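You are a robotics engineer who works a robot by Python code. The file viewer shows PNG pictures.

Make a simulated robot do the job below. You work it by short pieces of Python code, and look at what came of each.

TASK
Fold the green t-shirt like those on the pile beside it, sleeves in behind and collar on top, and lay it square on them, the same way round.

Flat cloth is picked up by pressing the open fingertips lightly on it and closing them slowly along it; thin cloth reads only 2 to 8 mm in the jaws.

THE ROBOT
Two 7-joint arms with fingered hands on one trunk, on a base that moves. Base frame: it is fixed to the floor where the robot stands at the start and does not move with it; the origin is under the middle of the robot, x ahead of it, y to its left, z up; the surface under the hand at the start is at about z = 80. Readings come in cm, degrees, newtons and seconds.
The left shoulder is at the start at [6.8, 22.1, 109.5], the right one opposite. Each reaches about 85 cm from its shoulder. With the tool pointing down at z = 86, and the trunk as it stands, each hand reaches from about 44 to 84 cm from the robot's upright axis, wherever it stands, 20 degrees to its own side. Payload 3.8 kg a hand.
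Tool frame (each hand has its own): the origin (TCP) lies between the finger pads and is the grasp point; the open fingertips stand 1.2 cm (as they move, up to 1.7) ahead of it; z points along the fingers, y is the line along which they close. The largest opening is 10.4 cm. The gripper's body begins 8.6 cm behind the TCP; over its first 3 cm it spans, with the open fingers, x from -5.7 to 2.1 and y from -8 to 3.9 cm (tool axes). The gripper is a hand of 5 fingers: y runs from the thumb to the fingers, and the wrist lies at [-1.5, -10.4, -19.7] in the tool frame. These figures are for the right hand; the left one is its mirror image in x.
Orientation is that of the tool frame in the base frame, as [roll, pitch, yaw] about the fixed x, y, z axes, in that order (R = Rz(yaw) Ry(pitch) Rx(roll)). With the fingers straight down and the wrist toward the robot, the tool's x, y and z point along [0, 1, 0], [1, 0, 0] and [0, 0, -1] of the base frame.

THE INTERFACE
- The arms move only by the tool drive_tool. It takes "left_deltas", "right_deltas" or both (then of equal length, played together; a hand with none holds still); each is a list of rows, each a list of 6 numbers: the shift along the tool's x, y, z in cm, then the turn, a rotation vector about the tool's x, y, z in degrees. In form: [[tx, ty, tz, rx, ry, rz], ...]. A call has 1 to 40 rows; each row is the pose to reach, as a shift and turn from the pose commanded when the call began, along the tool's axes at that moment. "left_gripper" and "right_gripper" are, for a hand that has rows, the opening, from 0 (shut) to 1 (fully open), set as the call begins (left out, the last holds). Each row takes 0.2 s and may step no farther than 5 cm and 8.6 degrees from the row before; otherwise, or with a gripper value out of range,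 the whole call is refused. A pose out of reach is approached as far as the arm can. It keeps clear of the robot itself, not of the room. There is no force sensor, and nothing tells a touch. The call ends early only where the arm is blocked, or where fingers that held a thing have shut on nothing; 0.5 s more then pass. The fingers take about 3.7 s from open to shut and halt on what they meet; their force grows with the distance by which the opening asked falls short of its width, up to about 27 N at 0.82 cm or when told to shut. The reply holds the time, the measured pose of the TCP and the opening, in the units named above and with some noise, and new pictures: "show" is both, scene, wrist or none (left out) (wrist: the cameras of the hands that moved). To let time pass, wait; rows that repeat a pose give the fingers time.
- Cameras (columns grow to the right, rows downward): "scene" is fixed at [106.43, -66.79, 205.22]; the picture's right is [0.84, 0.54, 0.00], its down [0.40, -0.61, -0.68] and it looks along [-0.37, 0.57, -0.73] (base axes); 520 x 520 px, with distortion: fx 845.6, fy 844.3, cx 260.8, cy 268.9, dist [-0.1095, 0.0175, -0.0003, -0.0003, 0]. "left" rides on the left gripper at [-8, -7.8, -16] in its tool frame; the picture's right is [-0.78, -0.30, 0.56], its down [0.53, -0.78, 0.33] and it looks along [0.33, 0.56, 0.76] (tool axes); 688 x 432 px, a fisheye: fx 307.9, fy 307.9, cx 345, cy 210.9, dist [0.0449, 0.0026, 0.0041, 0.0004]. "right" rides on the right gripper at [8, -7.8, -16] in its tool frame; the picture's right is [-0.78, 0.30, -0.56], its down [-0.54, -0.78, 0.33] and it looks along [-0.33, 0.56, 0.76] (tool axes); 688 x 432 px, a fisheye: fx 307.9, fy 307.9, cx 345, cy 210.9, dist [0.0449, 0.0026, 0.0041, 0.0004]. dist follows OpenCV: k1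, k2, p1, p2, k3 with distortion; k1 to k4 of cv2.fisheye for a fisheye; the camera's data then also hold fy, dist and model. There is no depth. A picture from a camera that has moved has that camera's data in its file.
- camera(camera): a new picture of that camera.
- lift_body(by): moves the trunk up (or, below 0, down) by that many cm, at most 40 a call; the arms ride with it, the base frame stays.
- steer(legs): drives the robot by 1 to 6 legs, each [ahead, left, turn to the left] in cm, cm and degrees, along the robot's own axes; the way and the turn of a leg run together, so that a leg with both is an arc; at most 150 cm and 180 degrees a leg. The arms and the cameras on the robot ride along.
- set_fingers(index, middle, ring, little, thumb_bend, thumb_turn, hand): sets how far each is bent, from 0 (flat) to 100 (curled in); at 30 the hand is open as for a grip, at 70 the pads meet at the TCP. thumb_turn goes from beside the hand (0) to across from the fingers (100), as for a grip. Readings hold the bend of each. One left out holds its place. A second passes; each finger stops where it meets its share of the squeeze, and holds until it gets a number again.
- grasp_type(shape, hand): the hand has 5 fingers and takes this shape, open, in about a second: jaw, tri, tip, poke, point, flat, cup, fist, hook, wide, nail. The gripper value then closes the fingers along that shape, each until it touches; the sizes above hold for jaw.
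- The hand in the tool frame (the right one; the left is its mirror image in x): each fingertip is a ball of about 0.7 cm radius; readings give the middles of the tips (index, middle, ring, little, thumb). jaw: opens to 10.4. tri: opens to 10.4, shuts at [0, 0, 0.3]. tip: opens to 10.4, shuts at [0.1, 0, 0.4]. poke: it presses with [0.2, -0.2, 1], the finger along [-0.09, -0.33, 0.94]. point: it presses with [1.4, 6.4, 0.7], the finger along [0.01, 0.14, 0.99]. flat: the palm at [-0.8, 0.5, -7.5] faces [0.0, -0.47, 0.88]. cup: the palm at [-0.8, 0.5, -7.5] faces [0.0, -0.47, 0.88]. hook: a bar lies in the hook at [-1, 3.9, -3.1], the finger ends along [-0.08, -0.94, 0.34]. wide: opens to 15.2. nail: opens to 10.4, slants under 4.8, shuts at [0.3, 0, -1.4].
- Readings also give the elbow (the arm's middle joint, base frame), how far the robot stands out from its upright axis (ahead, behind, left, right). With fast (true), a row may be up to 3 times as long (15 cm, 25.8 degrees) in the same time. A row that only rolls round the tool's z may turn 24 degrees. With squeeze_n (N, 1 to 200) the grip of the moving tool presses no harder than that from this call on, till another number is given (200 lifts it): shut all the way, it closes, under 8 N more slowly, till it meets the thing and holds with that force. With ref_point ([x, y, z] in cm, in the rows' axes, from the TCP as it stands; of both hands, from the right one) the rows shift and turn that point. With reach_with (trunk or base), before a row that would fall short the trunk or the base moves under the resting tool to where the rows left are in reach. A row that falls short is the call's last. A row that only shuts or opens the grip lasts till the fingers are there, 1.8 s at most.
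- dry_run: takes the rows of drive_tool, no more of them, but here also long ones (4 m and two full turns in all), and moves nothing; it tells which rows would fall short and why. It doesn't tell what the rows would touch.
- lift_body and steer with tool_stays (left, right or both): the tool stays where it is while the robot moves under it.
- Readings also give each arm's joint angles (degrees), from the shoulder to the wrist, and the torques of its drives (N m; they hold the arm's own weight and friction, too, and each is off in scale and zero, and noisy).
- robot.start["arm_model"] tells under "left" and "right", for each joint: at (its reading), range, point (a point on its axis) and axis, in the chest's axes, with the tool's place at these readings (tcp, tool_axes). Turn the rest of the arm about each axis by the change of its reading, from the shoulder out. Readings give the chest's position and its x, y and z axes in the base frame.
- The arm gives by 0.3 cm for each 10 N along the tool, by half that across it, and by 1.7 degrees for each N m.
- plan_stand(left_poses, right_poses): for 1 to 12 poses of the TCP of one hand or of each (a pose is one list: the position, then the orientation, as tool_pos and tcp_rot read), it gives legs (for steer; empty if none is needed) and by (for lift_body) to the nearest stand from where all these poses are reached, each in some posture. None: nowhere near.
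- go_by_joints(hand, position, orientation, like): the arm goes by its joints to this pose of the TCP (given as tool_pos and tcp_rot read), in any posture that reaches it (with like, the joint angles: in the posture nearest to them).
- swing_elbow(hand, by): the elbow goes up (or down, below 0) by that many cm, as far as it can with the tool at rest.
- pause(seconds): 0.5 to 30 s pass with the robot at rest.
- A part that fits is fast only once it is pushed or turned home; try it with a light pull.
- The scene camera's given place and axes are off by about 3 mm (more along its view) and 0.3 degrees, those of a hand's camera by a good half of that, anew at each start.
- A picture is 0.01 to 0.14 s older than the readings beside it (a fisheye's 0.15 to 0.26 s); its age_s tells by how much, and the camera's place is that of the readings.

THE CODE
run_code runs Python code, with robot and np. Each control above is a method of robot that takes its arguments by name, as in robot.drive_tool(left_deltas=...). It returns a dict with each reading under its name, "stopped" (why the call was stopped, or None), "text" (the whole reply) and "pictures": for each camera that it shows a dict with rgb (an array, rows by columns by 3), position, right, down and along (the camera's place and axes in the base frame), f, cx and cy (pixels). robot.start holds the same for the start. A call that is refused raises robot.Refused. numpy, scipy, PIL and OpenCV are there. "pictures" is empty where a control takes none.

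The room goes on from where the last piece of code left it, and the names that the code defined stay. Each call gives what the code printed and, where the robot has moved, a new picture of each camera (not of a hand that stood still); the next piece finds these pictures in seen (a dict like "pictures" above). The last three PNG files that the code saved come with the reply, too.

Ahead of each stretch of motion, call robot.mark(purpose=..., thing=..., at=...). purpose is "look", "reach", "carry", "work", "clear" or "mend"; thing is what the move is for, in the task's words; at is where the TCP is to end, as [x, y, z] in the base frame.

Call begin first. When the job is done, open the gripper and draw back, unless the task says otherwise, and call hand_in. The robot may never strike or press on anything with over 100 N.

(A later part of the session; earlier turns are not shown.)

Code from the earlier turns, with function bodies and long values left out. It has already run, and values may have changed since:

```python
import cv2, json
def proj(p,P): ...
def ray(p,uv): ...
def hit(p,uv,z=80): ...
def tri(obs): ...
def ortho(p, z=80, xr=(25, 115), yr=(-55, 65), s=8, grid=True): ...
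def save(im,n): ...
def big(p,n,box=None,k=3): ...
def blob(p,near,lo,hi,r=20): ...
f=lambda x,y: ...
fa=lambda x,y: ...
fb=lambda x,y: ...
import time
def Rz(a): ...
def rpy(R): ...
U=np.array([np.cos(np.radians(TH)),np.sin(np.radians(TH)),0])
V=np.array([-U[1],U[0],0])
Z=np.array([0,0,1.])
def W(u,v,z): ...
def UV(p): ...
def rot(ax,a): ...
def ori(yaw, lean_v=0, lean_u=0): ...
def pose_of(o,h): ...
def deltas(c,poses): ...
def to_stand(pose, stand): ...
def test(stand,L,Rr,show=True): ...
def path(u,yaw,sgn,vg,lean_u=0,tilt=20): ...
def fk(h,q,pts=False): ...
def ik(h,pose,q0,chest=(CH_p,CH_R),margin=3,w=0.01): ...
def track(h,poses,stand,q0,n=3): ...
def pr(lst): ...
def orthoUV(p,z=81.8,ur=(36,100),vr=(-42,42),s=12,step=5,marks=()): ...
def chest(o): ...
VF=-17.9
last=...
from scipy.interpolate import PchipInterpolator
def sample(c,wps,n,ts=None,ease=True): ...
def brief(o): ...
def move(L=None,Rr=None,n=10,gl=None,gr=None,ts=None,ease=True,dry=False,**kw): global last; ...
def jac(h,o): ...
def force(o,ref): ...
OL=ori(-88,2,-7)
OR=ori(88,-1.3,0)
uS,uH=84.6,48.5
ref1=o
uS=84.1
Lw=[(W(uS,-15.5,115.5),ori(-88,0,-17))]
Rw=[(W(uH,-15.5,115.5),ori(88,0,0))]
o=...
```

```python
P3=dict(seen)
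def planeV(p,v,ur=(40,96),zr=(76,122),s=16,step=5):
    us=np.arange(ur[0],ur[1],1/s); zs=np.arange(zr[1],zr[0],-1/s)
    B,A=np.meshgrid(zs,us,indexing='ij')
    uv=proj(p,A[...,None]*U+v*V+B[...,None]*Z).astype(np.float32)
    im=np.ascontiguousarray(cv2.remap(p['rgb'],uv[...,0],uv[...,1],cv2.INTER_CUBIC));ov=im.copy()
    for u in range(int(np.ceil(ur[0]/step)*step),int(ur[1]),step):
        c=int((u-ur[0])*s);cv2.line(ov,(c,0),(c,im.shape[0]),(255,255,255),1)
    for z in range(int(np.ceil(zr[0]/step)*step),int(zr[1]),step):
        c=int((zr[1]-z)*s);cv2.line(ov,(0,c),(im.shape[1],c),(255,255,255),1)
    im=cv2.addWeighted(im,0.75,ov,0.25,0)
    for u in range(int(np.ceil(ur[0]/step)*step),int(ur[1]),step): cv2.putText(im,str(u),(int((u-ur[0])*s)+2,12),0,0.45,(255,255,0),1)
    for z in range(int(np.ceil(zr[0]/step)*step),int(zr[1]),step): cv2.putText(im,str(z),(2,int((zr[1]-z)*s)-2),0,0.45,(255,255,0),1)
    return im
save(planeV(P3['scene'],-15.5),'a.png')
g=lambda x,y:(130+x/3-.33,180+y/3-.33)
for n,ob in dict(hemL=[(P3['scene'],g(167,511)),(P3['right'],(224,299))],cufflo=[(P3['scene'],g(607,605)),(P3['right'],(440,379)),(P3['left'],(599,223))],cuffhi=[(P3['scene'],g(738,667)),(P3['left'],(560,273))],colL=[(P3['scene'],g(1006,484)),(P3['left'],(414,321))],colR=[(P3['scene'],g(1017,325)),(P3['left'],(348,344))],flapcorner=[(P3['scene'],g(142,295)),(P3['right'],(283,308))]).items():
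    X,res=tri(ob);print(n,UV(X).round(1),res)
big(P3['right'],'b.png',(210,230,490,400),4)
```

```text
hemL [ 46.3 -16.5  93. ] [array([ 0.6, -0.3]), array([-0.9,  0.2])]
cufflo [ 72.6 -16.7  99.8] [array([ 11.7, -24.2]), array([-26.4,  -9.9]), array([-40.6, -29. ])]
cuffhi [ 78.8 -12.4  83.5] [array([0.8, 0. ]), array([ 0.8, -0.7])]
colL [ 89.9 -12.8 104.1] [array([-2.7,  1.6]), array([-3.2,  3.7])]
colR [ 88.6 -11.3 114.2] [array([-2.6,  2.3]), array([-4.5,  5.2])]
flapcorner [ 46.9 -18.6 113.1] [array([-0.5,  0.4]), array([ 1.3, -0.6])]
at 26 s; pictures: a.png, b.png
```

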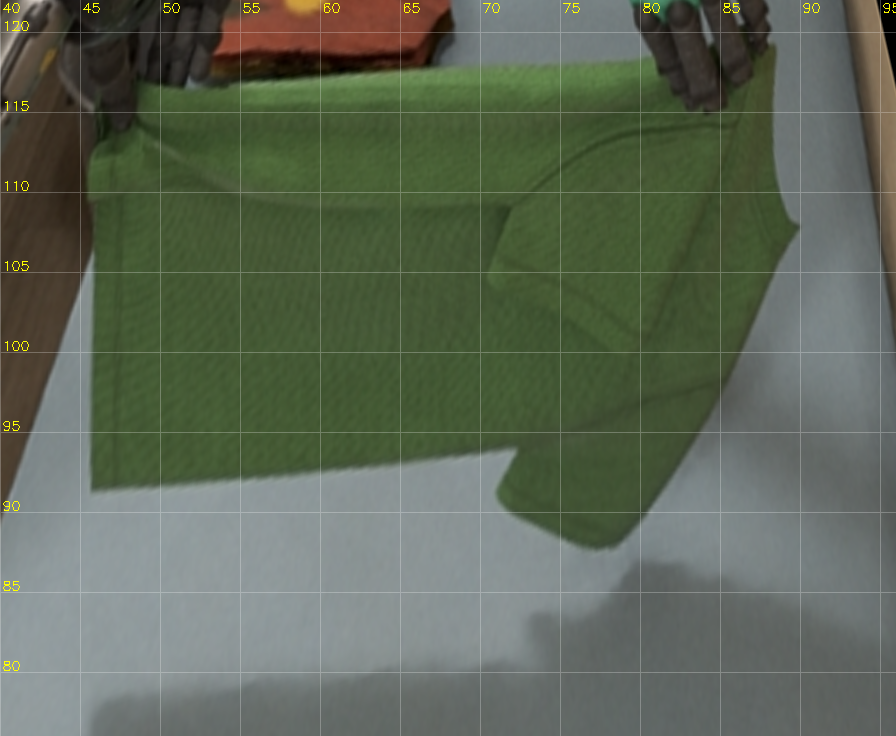

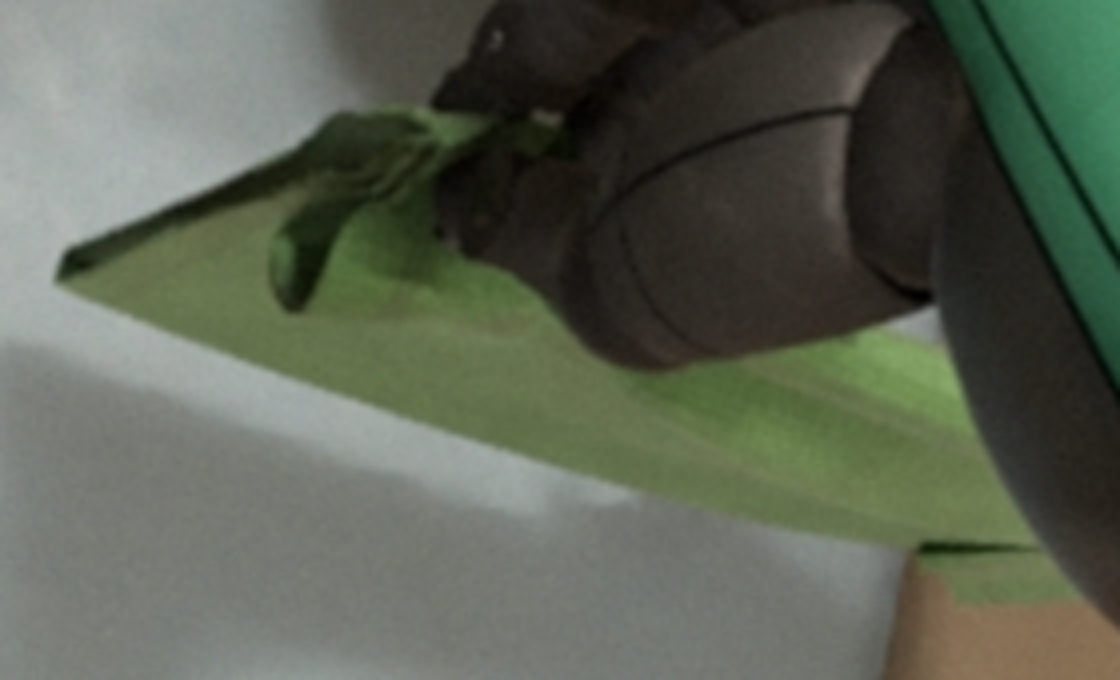

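```python
def sim2d(lenA,lenB,pathf,T,Lb=2.5,mu=0.6,muc=0.5,snaps=8,release=0.8,ds=0.5,th=0.8,ruck=2.5):
    # A: hangs on + side (body), B: hangs on - side (flap). pathf(t)->(x,z,tilt deg; tilt>0 top leans to +x); table z=0
    nA=int(lenA/ds);nB=int(lenB/ds);g=981;Bk=g*Lb**3;EA=g*1500;dt=2e-4
    x0,z0,_=pathf(0)
    X=np.r_[[[x0+th/2,z0+ruck-(nA-i-0.5)*ds] for i in range(nA)],[[x0-th/2,z0+ruck-(i+0.5)*ds] for i in range(nB)]]
    N=len(X);Vv=np.zeros_like(X);k=int(ruck/ds)+1
    idx=np.arange(nA-k,nA+k);loc=X[idx]-[x0,z0];L0=np.linalg.norm(np.diff(X,axis=0),axis=1)
    I,J=np.triu_indices(N,3);out=[];steps=int((T+release)/dt);m=ds;kc=3e6*m
    for it in range(-2500,steps):
        t=max(it,0)*dt
        e=np.diff(X,axis=0);l_=np.hypot(e[:,0],e[:,1]);tg=e/l_[:,None]
        F=np.zeros_like(X);F[:,1]-=g*m
        f=(EA*(l_/L0-1))[:,None]*tg;F[:-1]+=f;F[1:]-=f
        ang=np.arctan2(tg[:-1,0]*tg[1:,1]-tg[:-1,1]*tg[1:,0],(tg[:-1]*tg[1:]).sum(1));M=Bk*ang/ds
        nn=np.c_[-tg[:,1],tg[:,0]]/l_[:,None]
        a=M[:,None]*nn[:-1];b=M[:,None]*nn[1:]
        F[:-2]-=a;F[1:-1]+=a+b;F[2:]-=b
        pen=np.maximum(th/2-X[:,1],0);fn=np.maximum(kc*pen-(pen>0)*300*m*Vv[:,1],0);F[:,1]+=fn
        F[:,0]-=np.clip(Vv[:,0]*m/dt*0.5,-mu*fn,mu*fn)
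        if it%25==0:
            d=X[I]-X[J];sel=(d*d).sum(1)<(th+0.6)**2;Ii,Jj=I[sel],J[sel]
        if len(Ii):
            d=X[Ii]-X[Jj];dd=np.hypot(d[:,0],d[:,1]);n_=d/dd[:,None];fn=kc*0.3*np.maximum(th-dd,0)
            tt=np.c_[-n_[:,1],n_[:,0]];vt=((Vv[Ii]-Vv[Jj])*tt).sum(1)
            ff=fn[:,None]*n_-np.clip(vt*m/dt*0.1,-muc*.6*fn,muc*.6*fn)[:,None]*tt
            np.add.at(F,Ii,ff);np.add.at(F,Jj,-ff)
        Vv+=dt*F/m;Vv*=1-dt*(6 if it>=0 else 20)
        Vv[1:-1]+=0.01*(Vv[:-2]+Vv[2:]-2*Vv[1:-1])
        if t<=T:
            x,z,ti=pathf(t);c,s_=np.cos(np.radians(ti)),np.sin(np.radians(ti))
            Vv[idx]=(loc@np.array([[c,-s_],[s_,c]])+[x,z]-X[idx])/dt
        X+=dt*Vv
        if it>=0 and t<=T and it%int(T/dt/snaps)==0: out.append(X.copy())
    out.append(X.copy());return out,nA
def draw(res,xr=(-30,16),zr=(-1,36),s=6):
    rows=[]
    for out,nA in res:
        ims=[]
        for X in out[1:]:
            im=np.full((int((zr[1]-zr[0])*s),int((xr[1]-xr[0])*s),3),255,np.uint8)
            for x in range(-60,60,10): cv2.line(im,(int((x-xr[0])*s),0),(int((x-xr[0])*s),999),(225,225,225) if x else (255,200,200),1)
            cv2.line(im,(0,int(zr[1]*s)),(999,int(zr[1]*s)),(0,0,0),1);im[:,0]=0
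            P=np.c_[(X[:,0]-xr[0])*s,(zr[1]-X[:,1])*s].astype(np.int32)
            cv2.polylines(im,[P[:nA+1]],False,(0,130,0),2);cv2.polylines(im,[P[nA:]],False,(200,0,0),2);ims.append(im)
        rows.append(np.hstack(ims))
    return np.vstack(rows)
def mkpath(pts,T):
    pts=np.array(pts,float);d=np.r_[0,np.cumsum(np.hypot(*np.diff(pts[:,:2],axis=0).T)+1e-3)]
    tt=np.linspace(0,T,600);A=PchipInterpolator(d/d[-1]*T,pts)(tt)
    return lambda t:[np.interp(t,tt,A[:,i]) for i in range(3)]
pts=[(-15.5,34.8,0),(-12,31.6,0),(-7,29.3,0),(-1,23.8,0),(5.5,16.5,0),(4.5,13,-10),(0,8,-25),(-6,3,-35),(-13,2,-35)]
t0=time.time();res=[]
for a,b in ((25,7),(34.5,16)):
    res.append(sim2d(a,b,mkpath(pts,3.5),3.5,snaps=7))
print(time.time()-t0);save(draw(res,s=4),'a.png')
```

```text
19.830103158950806
at 26 s; pictures: a.png
```

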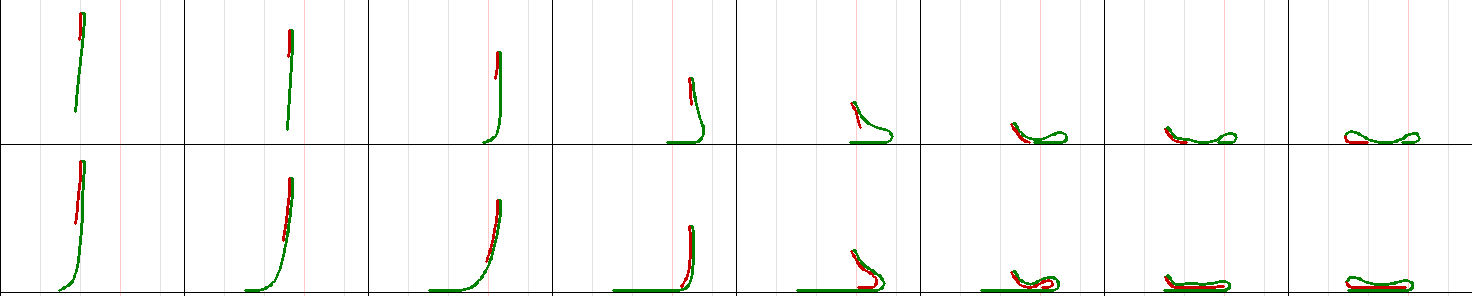

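```python
import os;print(os.cpu_count())
ptsS=[(-15.5,34.8,0),(-12,31.6,0),(-7,29.3,0),(-1,23.8,0),(4.5,18,0),(3,16,-5),(-1.5,13,-15),(-7,7,-30),(-11,3,-35),(-14,2,-35)]
ptsH=[(-15.5,34.8,0),(-12,31.2,0),(-7,28,0),(-1,22,0),(4.5,15.5,0),(3,13,-5),(-1.5,10,-15),(-7,5,-30),(-11,2.5,-35),(-14,2,-35)]
res=[]
for Lb,mu in ((2.5,0.35),(3.0,0.6)):
    res.append(sim2d(25,7,mkpath(ptsS,3.5),3.5,snaps=9,Lb=Lb,mu=mu))
    res.append(sim2d(25,7,mkpath(ptsH,3.5),3.5,snaps=9,Lb=Lb,mu=mu))
    res.append(sim2d(34.5,16,mkpath(ptsS,3.5),3.5,snaps=9,Lb=Lb,mu=mu))
save(draw([(o_[3:],n_) for o_,n_ in res],xr=(-24,14),zr=(-1,24),s=5),'a.png')
```

```text
2
at 26 s; pictures: a.png
```

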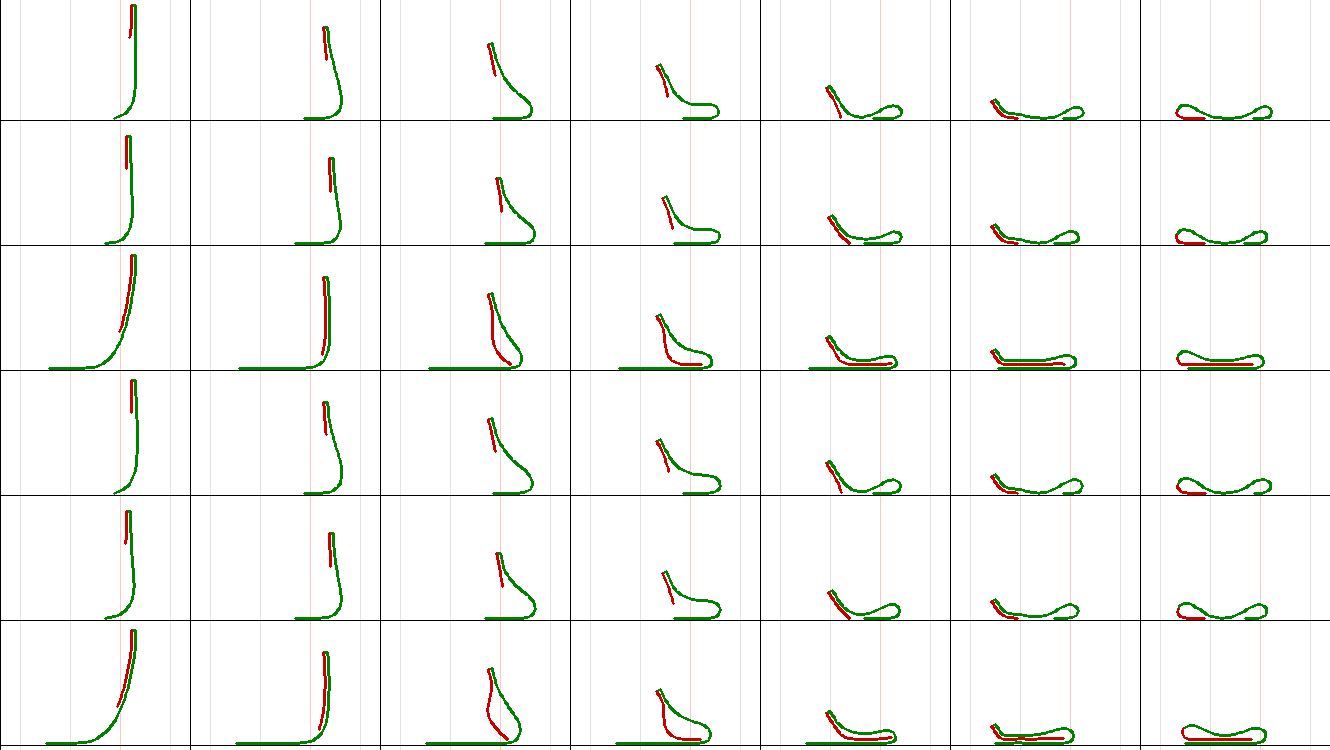

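```python
ZT=80.7
S_=[(-11.5,31.9),(-6,29.6),(0,24.2),(5,18.6)];H_=[(-11.5,31.7),(-6,28.9),(0,23),(5,16.8)]
Lw=[(W(uS,v,ZT+h),ori(-88,0,-17)) for v,h in S_];Rw=[(W(uH,v,ZT+h),ori(88,0,0)) for v,h in H_]
ts=[0,5,11,19,26.5]
o=move(Lw,Rw,n=15,ts=ts,dry=True)
if 'short' not in o['text']:
    robot.mark(purpose='work',thing='green t-shirt (lay the left sleeve and side under)',at=list(map(float,Rw[-1][0])))
    o=move(Lw,Rw,n=15,ts=ts,show='both')
    big(o['pictures']['scene'],'b.png',(150,180,490,450),3)
    big(o['pictures']['right'],'a.png',(190,170,500,432),3)
```

```text
every row is in reach
left fingertips at the last pose, as now bent (base frame): [[77.9, 30.8, 98.8], [79.3, 31.4, 99.2], [80.6, 32.2, 100.0], [81.7, 32.5, 101.7], [77.9, 32.5, 98.9]]
right fingertips at the last pose, as now bent (base frame): [[43.8, 20.2, 97.1], [45.6, 20.5, 97.1], [47.0, 20.7, 97.4], [48.4, 21.4, 98.7], [44.7, 19.1, 97.2]]
t 29.9 stopped None
left uvz [84.1   5.02 99.27] err [ 0.    0.02 -0.03] ang 0.3 w 0.0 bend [70.0, 71.0, 72.0, 72.0, 69.0, 100.0]
    tipz [ 98.62  99.24  99.92 101.69  98.91] q [80.2, 56.9, -37.7, 68.3, 91.7, -85.1, -65.7] tq [15.32, 3.34, 6.84, 2.81, 0.36, 0.63, 0.08]
right uvz [48.52  5.   97.47] err [ 0.02  0.   -0.03] ang 0.3 w 0.0 bend [70.0, 71.0, 72.0, 72.0, 69.0, 100.0]
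    tipz [97.05 97.13 97.25 98.73 97.16] q [112.2, -7.5, -86.1, 87.4, 111.4, -57.4, -18.2] tq [14.89, 4.23, 5.43, 1.17, 0.4, 0.68, 0.11]
at 30 s; pictures: scene, right, left, b.png, a.png
```

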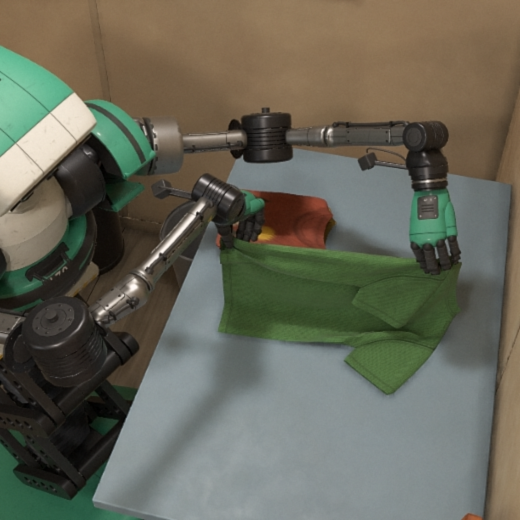

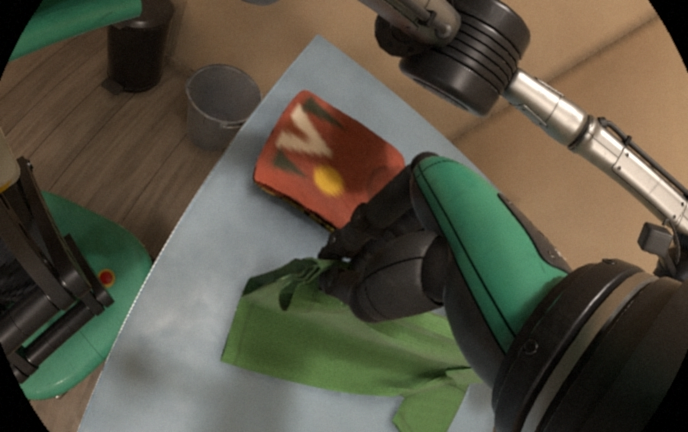

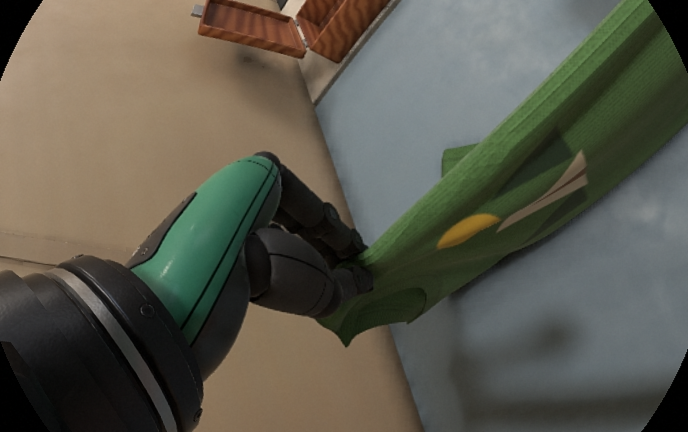

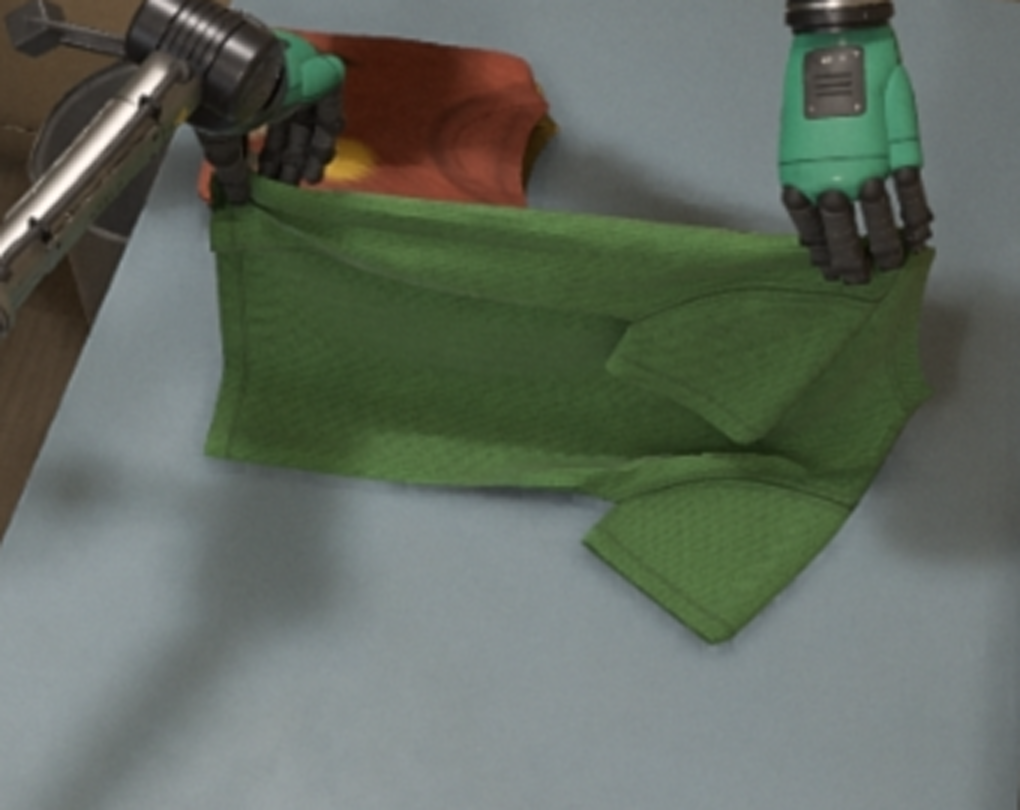

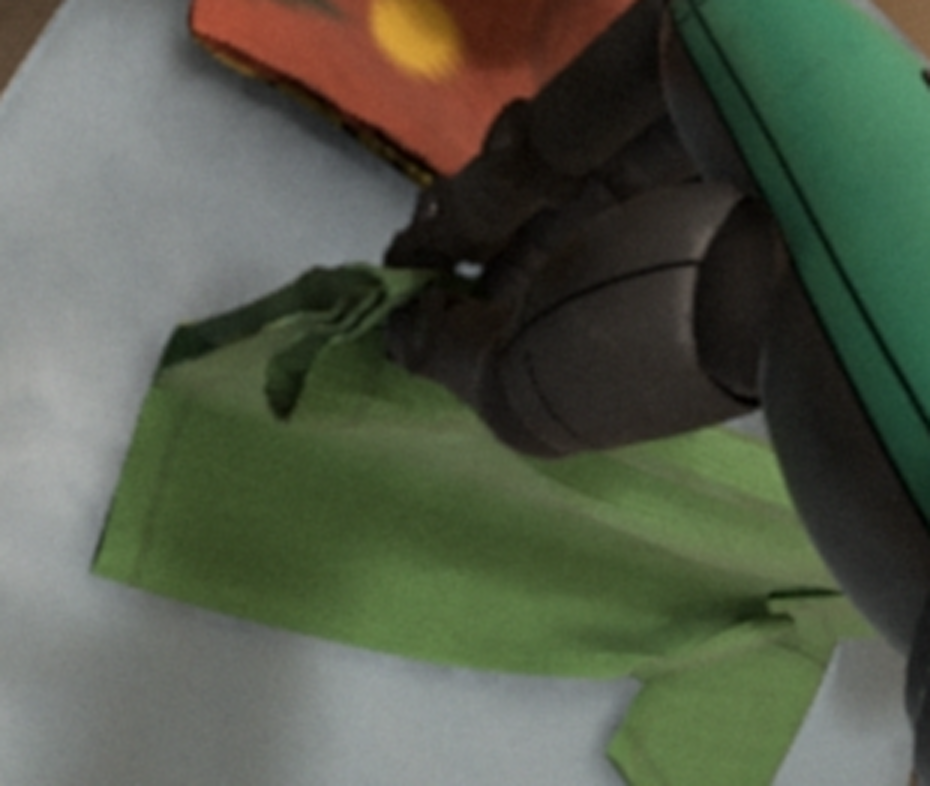

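```python
P4=dict(seen)
save(np.hstack([orthoUV(P4['scene'],81.6,(40,95),(-22,18),14),orthoUV(P4['right'],81.6,(40,95),(-22,18),14)]),'a.png')
big(P4['scene'],'b.png',(310,270,470,410),7)
g=lambda x,y:(150+x/3-.33,180+y/3-.33);g2=lambda x,y:(190+x/3-.33,170+y/3-.33)
for n,ob in dict(hemL=[(P4['scene'],g(206,453)),(P4['right'],g2(93,572))],cufflo=[(P4['scene'],g(584,542)),(P4['right'],g2(608,752))],pit=[(P4['scene'],g(616,502)),(P4['right'],g2(640,680))],Rcufflo=[(P4['scene'],g(607,367)),(P4['right'],g2(770,606))]).items():
    X,res=tri(ob);print(n,UV(X).round(1),res)
```

```text
hemL [47.5 -2.7 81.9] [array([-0.1,  0.1]), array([ 0.2, -0. ])]
cufflo [71.5 -3.5 81.4] [array([-0.6,  0.7]), array([ 1.1, -0.6])]
pit [72.8  0.2 81.1] [array([-0.9,  1.2]), array([ 1.6, -1. ])]
Rcufflo [70.9  3.7 89.3] [array([-0.9,  1.5]), array([ 2. , -1.6])]
at 30 s; pictures: a.png, b.png
```

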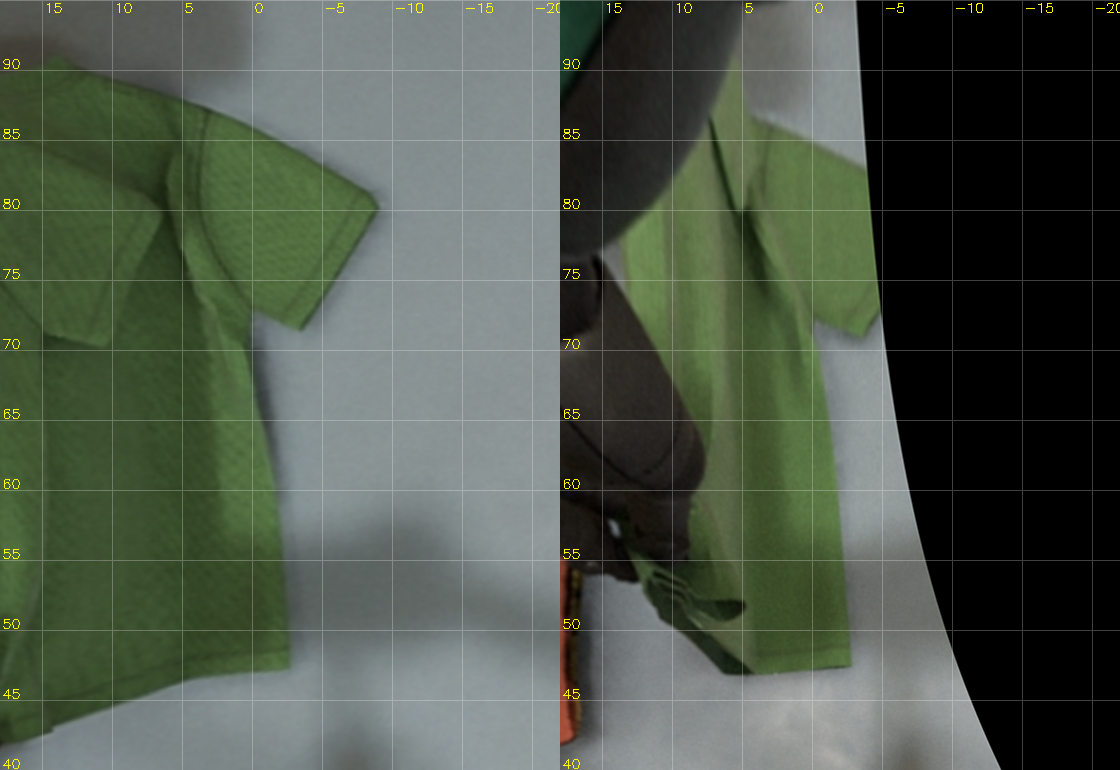

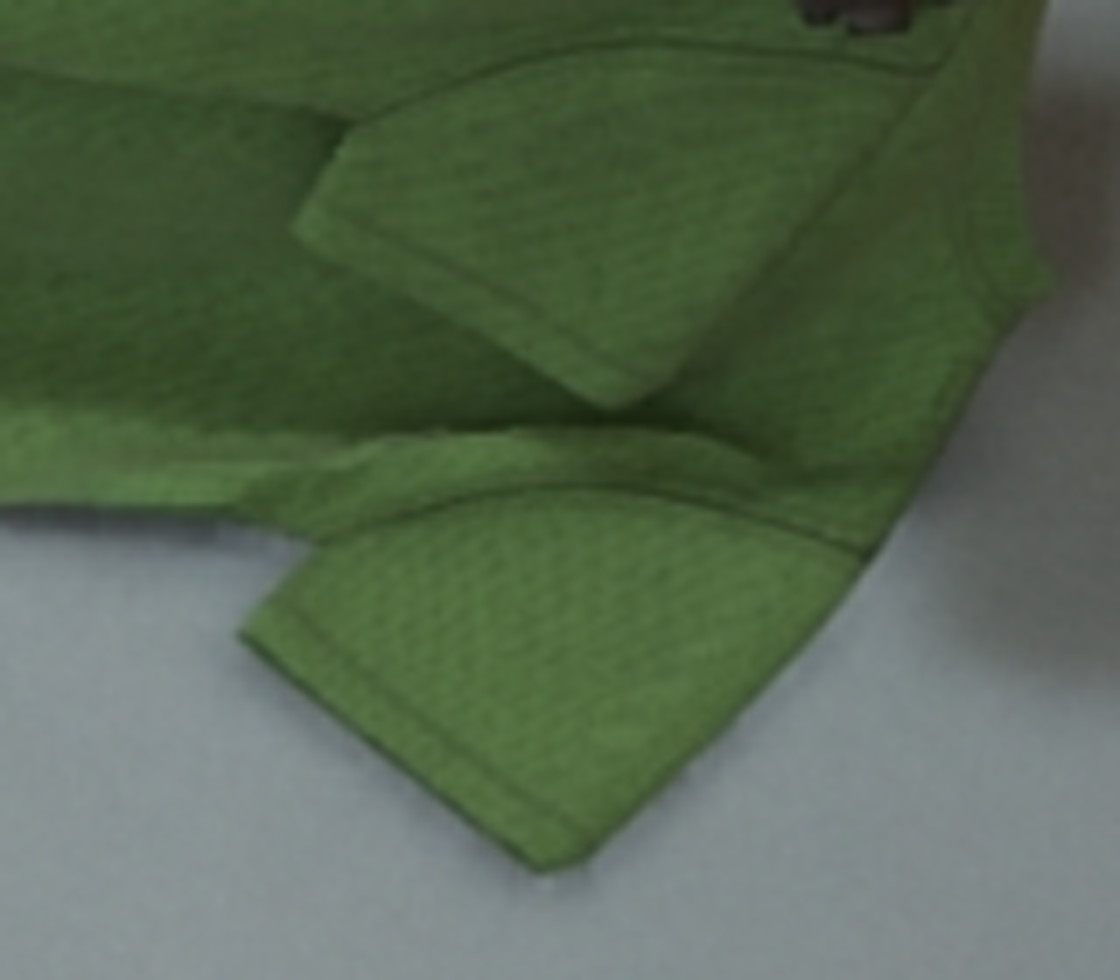

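```python
S_=[(3.3,16.4,-5),(-0.5,13,-14),(-4.3,8,-24),(-6.3,5,-30)];H_=[(3,14.2,-5),(-1.5,10.3,-16),(-5.8,6,-28),(-8.3,3.8,-35)]
Lw=[(W(uS,v,ZT+h),ori(-88,t,lu)) for (v,h,t),lu in zip(S_,(-17,-16,-15,-14))];Rw=[(W(uH,v,ZT+h),ori(88,t,0)) for v,h,t in H_]
ts=[0,3,8.5,14.5,18]
o=move(Lw,Rw,n=13,ts=ts,dry=True)
print(UV(last['right_elbow']),UV(last['left_elbow']))
ch=chest(last)
for h,w in (('left',Lw),('right',Rw)):
    q=np.array(last[h+'_joint angles'])
    for P in w:
        q,e=ik(h,P,q,ch,w=0.003);p,R,Pj=fk(h,q,True);print(h,q.round(),round(e,1),'elbow',UV(ch[1]@Pj[3]+ch[0]).round(0),'wrist',UV(ch[1]@Pj[5]+ch[0]).round(0))
```

```text
every row is in reach
left fingertips at the last pose, as now bent (base frame): [[81.3, 20.4, 85.1], [82.8, 20.8, 85.5], [84.3, 21.2, 86.2], [85.8, 20.8, 87.7], [81.4, 21.8, 86.0]]
right fingertips at the last pose, as now bent (base frame): [[47.9, 7.7, 84.4], [49.8, 8.0, 84.3], [51.2, 8.2, 84.3], [52.8, 8.1, 85.5], [48.8, 6.8, 83.7]]
[ 37.36842382 -35.93230999 115.        ] [ 50.64155393  24.56068231 105.3       ]
left [ 80.  55. -41.  70.  87. -84. -64.] 0.0 elbow [ 51.  24. 105.] wrist [ 79.  12. 117.]
left [ 82.  48. -47.  69.  78. -85. -59.] 0.0 elbow [ 53.  20. 105.] wrist [ 80.   5. 115.]
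left [ 84.  40. -55.  65.  69. -85. -56.] 0.0 elbow [ 54.  16. 104.] wrist [ 80.  -3. 111.]
left [ 85.  33. -59.  58.  64. -85. -54.] 0.0 elbow [ 54.  13. 103.] wrist [ 80.  -7. 108.]
right [107.  -1. -88.  94. 109. -51. -20.] 0.0 elbow [ 37. -40. 112.] wrist [ 50.  -9. 114.]
right [ 95.  13. -88. 103. 109. -43. -31.] 0.0 elbow [ 34. -46. 106.] wrist [ 50. -17. 107.]
right [ 78.  25. -83. 105. 116. -42. -53.] 0.0 elbow [ 29. -50.  99.] wrist [ 50. -24.  99.]
right [ 68.  29. -78. 103. 123. -45. -67.] 0.0 elbow [ 26. -51.  95.] wrist [ 50. -28.  95.]
at 31 s; pictures: scene
```

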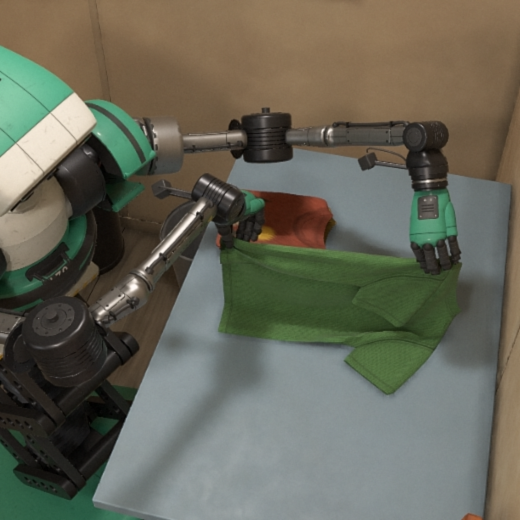

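```python
robot.mark(purpose='work',thing='green t-shirt (lay the body over the sleeves)',at=list(map(float,Rw[-1][0])))
o=move(Lw,Rw,n=13,ts=ts,show='both')
P5=o['pictures']
big(P5['scene'],'b.png',(170,220,490,430),4)
big(P5['right'],'a.png',(190,130,500,432),3)
```

```text
t 34.1 stopped None
left uvz [84.1  -6.24 85.69] err [ 0.    0.06 -0.01] ang 0.1 w 0.0 bend [70.0, 71.0, 72.0, 72.0, 69.0, 100.0]
    tipz [84.99 85.5  86.21 87.63 85.96] q [84.0, 33.4, -58.2, 58.9, 63.4, -85.7, -54.6] tq [19.13, 1.16, 6.68, 3.11, -0.2, 0.37, 0.06]
right uvz [48.51 -8.29 84.48] err [ 0.01  0.01 -0.02] ang 0.3 w 0.0 bend [69.0, 71.0, 72.0, 72.0, 69.0, 100.0]
    tipz [84.41 84.13 84.18 85.53 83.67] q [69.3, 28.9, -78.8, 102.7, 124.0, -44.0, -67.4] tq [16.29, 0.39, 4.61, 8.1, 0.98, 0.17, 0.04]
at 34 s; pictures: scene, right, left, b.png, a.png
```

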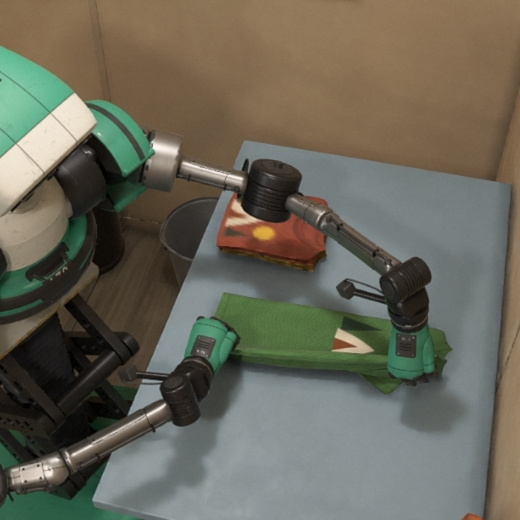

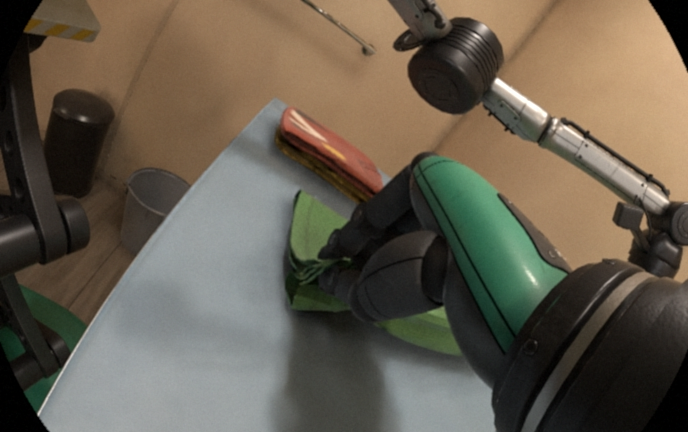

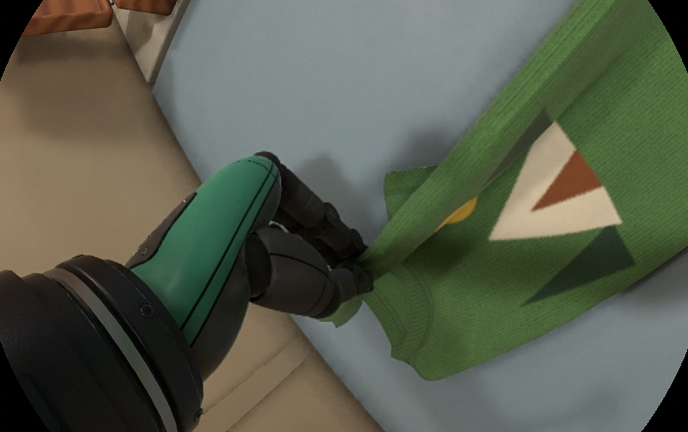

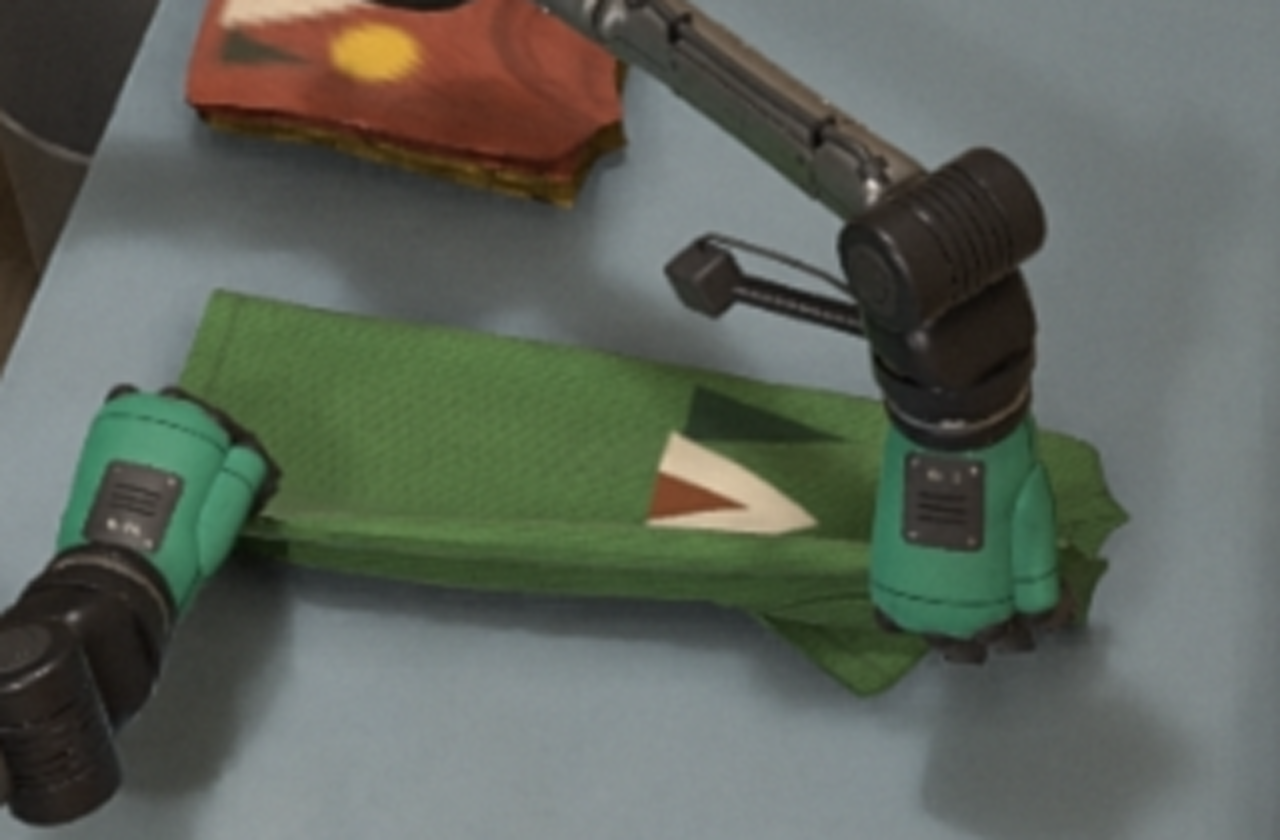

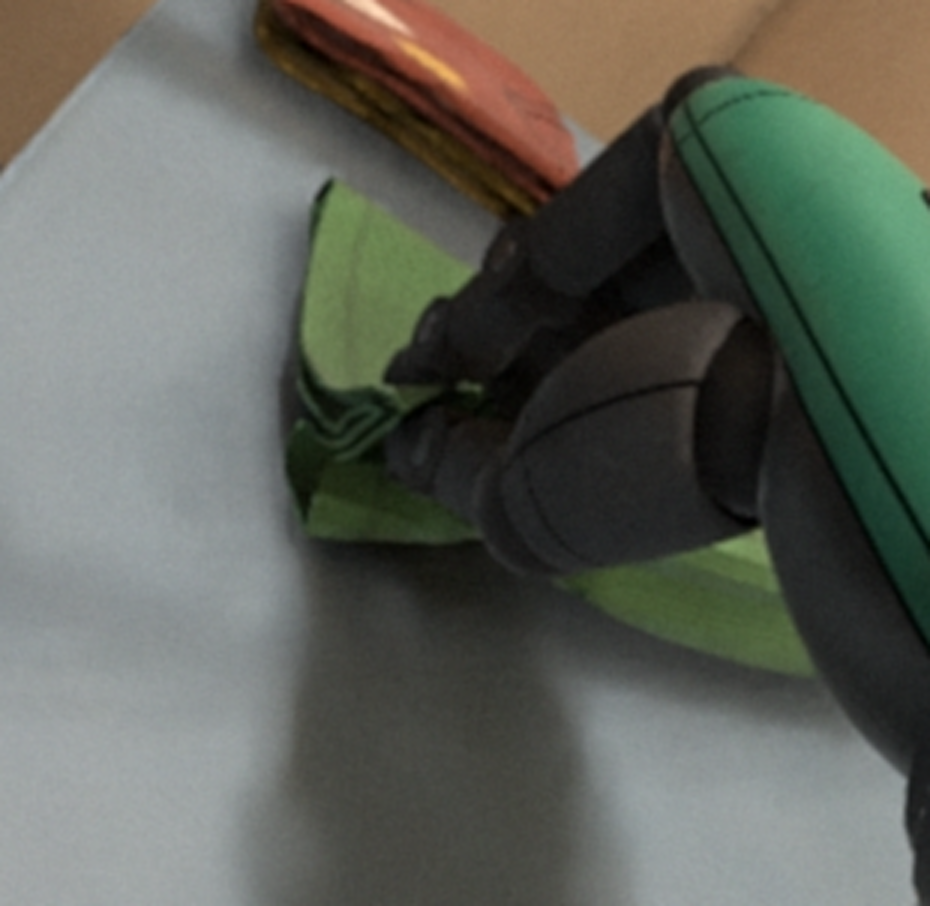

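```python
g=lambda x,y:(170+x/4-.375,220+y/4-.375);g2=lambda x,y:(190+x/3-.33,130+y/3-.33)
for n,ob in dict(hemLtop=[(P5['scene'],g(217,291)),(P5['right'],g2(332,180))],treeL=[(P5['scene'],g(697,386)),(P5['left'],(636,266))],treetip=[(P5['scene'],g(848,440)),(P5['left'],(521,306))],tentL=[(P5['scene'],g(673,431)),(P5['left'],(622,223))],tenttip=[(P5['scene'],g(818,523)),(P5['left'],(489,239))],colL=[(P5['scene'],g(1130,517)),(P5['left'],(391,355))],shL=[(P5['scene'],g(1090,443)),(P5['left'],(430,380))],slv=[(P5['scene'],g(868,697)),(P5['left'],(385,174))]).items():
    X,res=tri(ob);print(n,UV(X).round(1),res)
for z in (81,82,83): print('flap corner',UV(hit(P5['right'],g2(305,535),z)).round(1),UV(hit(P5['right'],g2(290,470),z)).round(1))
save(np.hstack([orthoUV(P5['scene'],83,(40,95),(-22,18),14),orthoUV(P5['left'],83,(40,95),(-22,18),14)]),'a.png')
```

```text
hemLtop [46.4  5.8 82.5] [array([1.4, 1.6]), array([-1.3, -3.8])]
treeL [70.5  0.7 88.8] [array([2. , 0.7]), array([ 8.3, -4.3])]
treetip [76.9  1.1 86.3] [array([-1.8,  1.5]), array([-1.9,  7.6])]
tentL [69.8 -0.  86.2] [array([2.2, 0.9]), array([ 8.1, -4.2])]
tenttip [76.4 -2.9 85.3] [array([-1.2,  0.5]), array([-1.9,  3.7])]
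colL [90.1  2.7 81.9] [array([-2.4,  4.1]), array([-0.6,  9.8])]
shL [87.9  6.1 82.5] [array([-1.9,  4.4]), array([ 0.4, 10.4])]
slv [80.  -9.7 82.4] [array([-1.3,  0.5]), array([-1.7,  3.3])]
flap corner [47.3 -9.5 81. ] [46.8 -7.8 81. ]
flap corner [ 46.7 -10.7  82. ] [46.3 -9.  82. ]
flap corner [ 46.1 -11.8  83. ] [ 45.7 -10.3  83. ]
at 34 s; pictures: a.png
```

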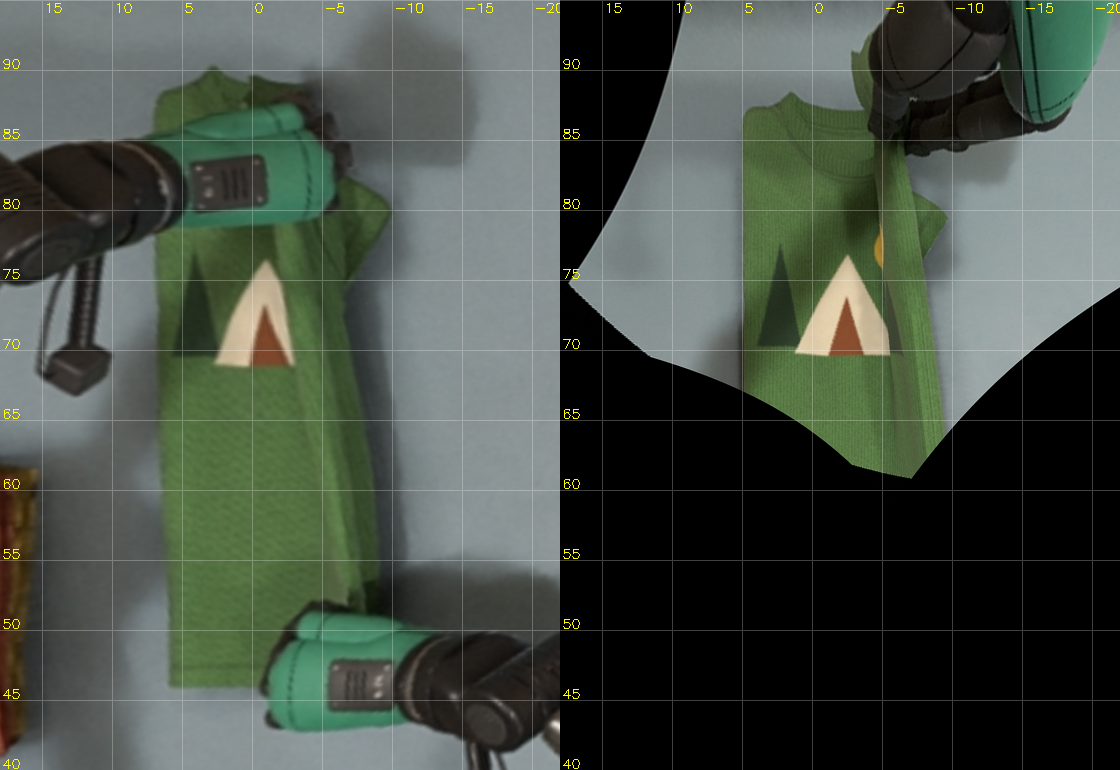

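```python
S_=[(-8.8,3.8,-35),(-11.2,3.2,-38)];H_=[(-9.3,2.9,-42),(-11.4,2.6,-45)]
Lw=[(W(uS,v,ZT+h),ori(-88,t,-14)) for (v,h,t) in S_];Rw=[(W(uH,v,ZT+h),ori(88,t,0)) for v,h,t in H_]
ts=[0,1,2]
o=move(Lw,Rw,n=7,ts=ts,dry=True)
if 'short' not in o['text']:
    robot.mark(purpose='work',thing='green t-shirt (lay the right fold down)',at=list(map(float,Rw[-1][0])))
    o=move(Lw,Rw,n=7,ts=ts,show='both')
    P6=o['pictures'];print(UV(o['right_elbow']))
    big(P6['scene'],'b.png',(170,220,490,430),4)
    big(P6['right'],'a.png',(220,150,480,400),4)
    save(np.hstack([orthoUV(P6['scene'],83,(40,95),(-22,18),14),orthoUV(P6['left'],83,(40,95),(-22,18),14)]),'c.png')
```

```text
every row is in reach
left fingertips at the last pose, as now bent (base frame): [[82.8, 15.8, 83.3], [84.4, 16.2, 83.6], [85.9, 16.5, 84.4], [87.4, 15.9, 85.7], [83.0, 17.1, 84.3]]
right fingertips at the last pose, as now bent (base frame): [[48.9, 4.8, 83.3], [50.7, 5.2, 83.1], [52.2, 5.3, 83.1], [53.8, 5.0, 84.2], [49.7, 4.1, 82.5]]
t 36.2 stopped None
left uvz [ 84.11 -11.18  83.95] err [0.01 0.02 0.05] ang 0.4 w 0.0 bend [70.0, 71.0, 72.0, 72.0, 69.0, 100.0]
    tipz [83.27 83.73 84.42 85.7  84.38] q [88.3, 18.8, -63.6, 42.5, 57.0, -86.0, -54.7] tq [20.32, 0.18, 4.79, 2.64, -0.35, 0.24, -0.03]
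right uvz [ 48.56 -11.38  83.3 ] err [0.06 0.02 0.  ] ang 0.2 w 0.0 bend [69.0, 71.0, 72.0, 72.0, 69.0, 100.0]
    tipz [83.22 83.   83.   84.21 82.4 ] q [57.9, 31.4, -70.2, 97.9, 133.7, -51.6, -83.0] tq [15.39, 1.07, 4.36, 8.91, 1.11, -0.01, 0.1]
[ 22.21120496 -50.79793868  92.01      ]
at 36 s; pictures: scene, right, left, b.png, a.png, c.png
```

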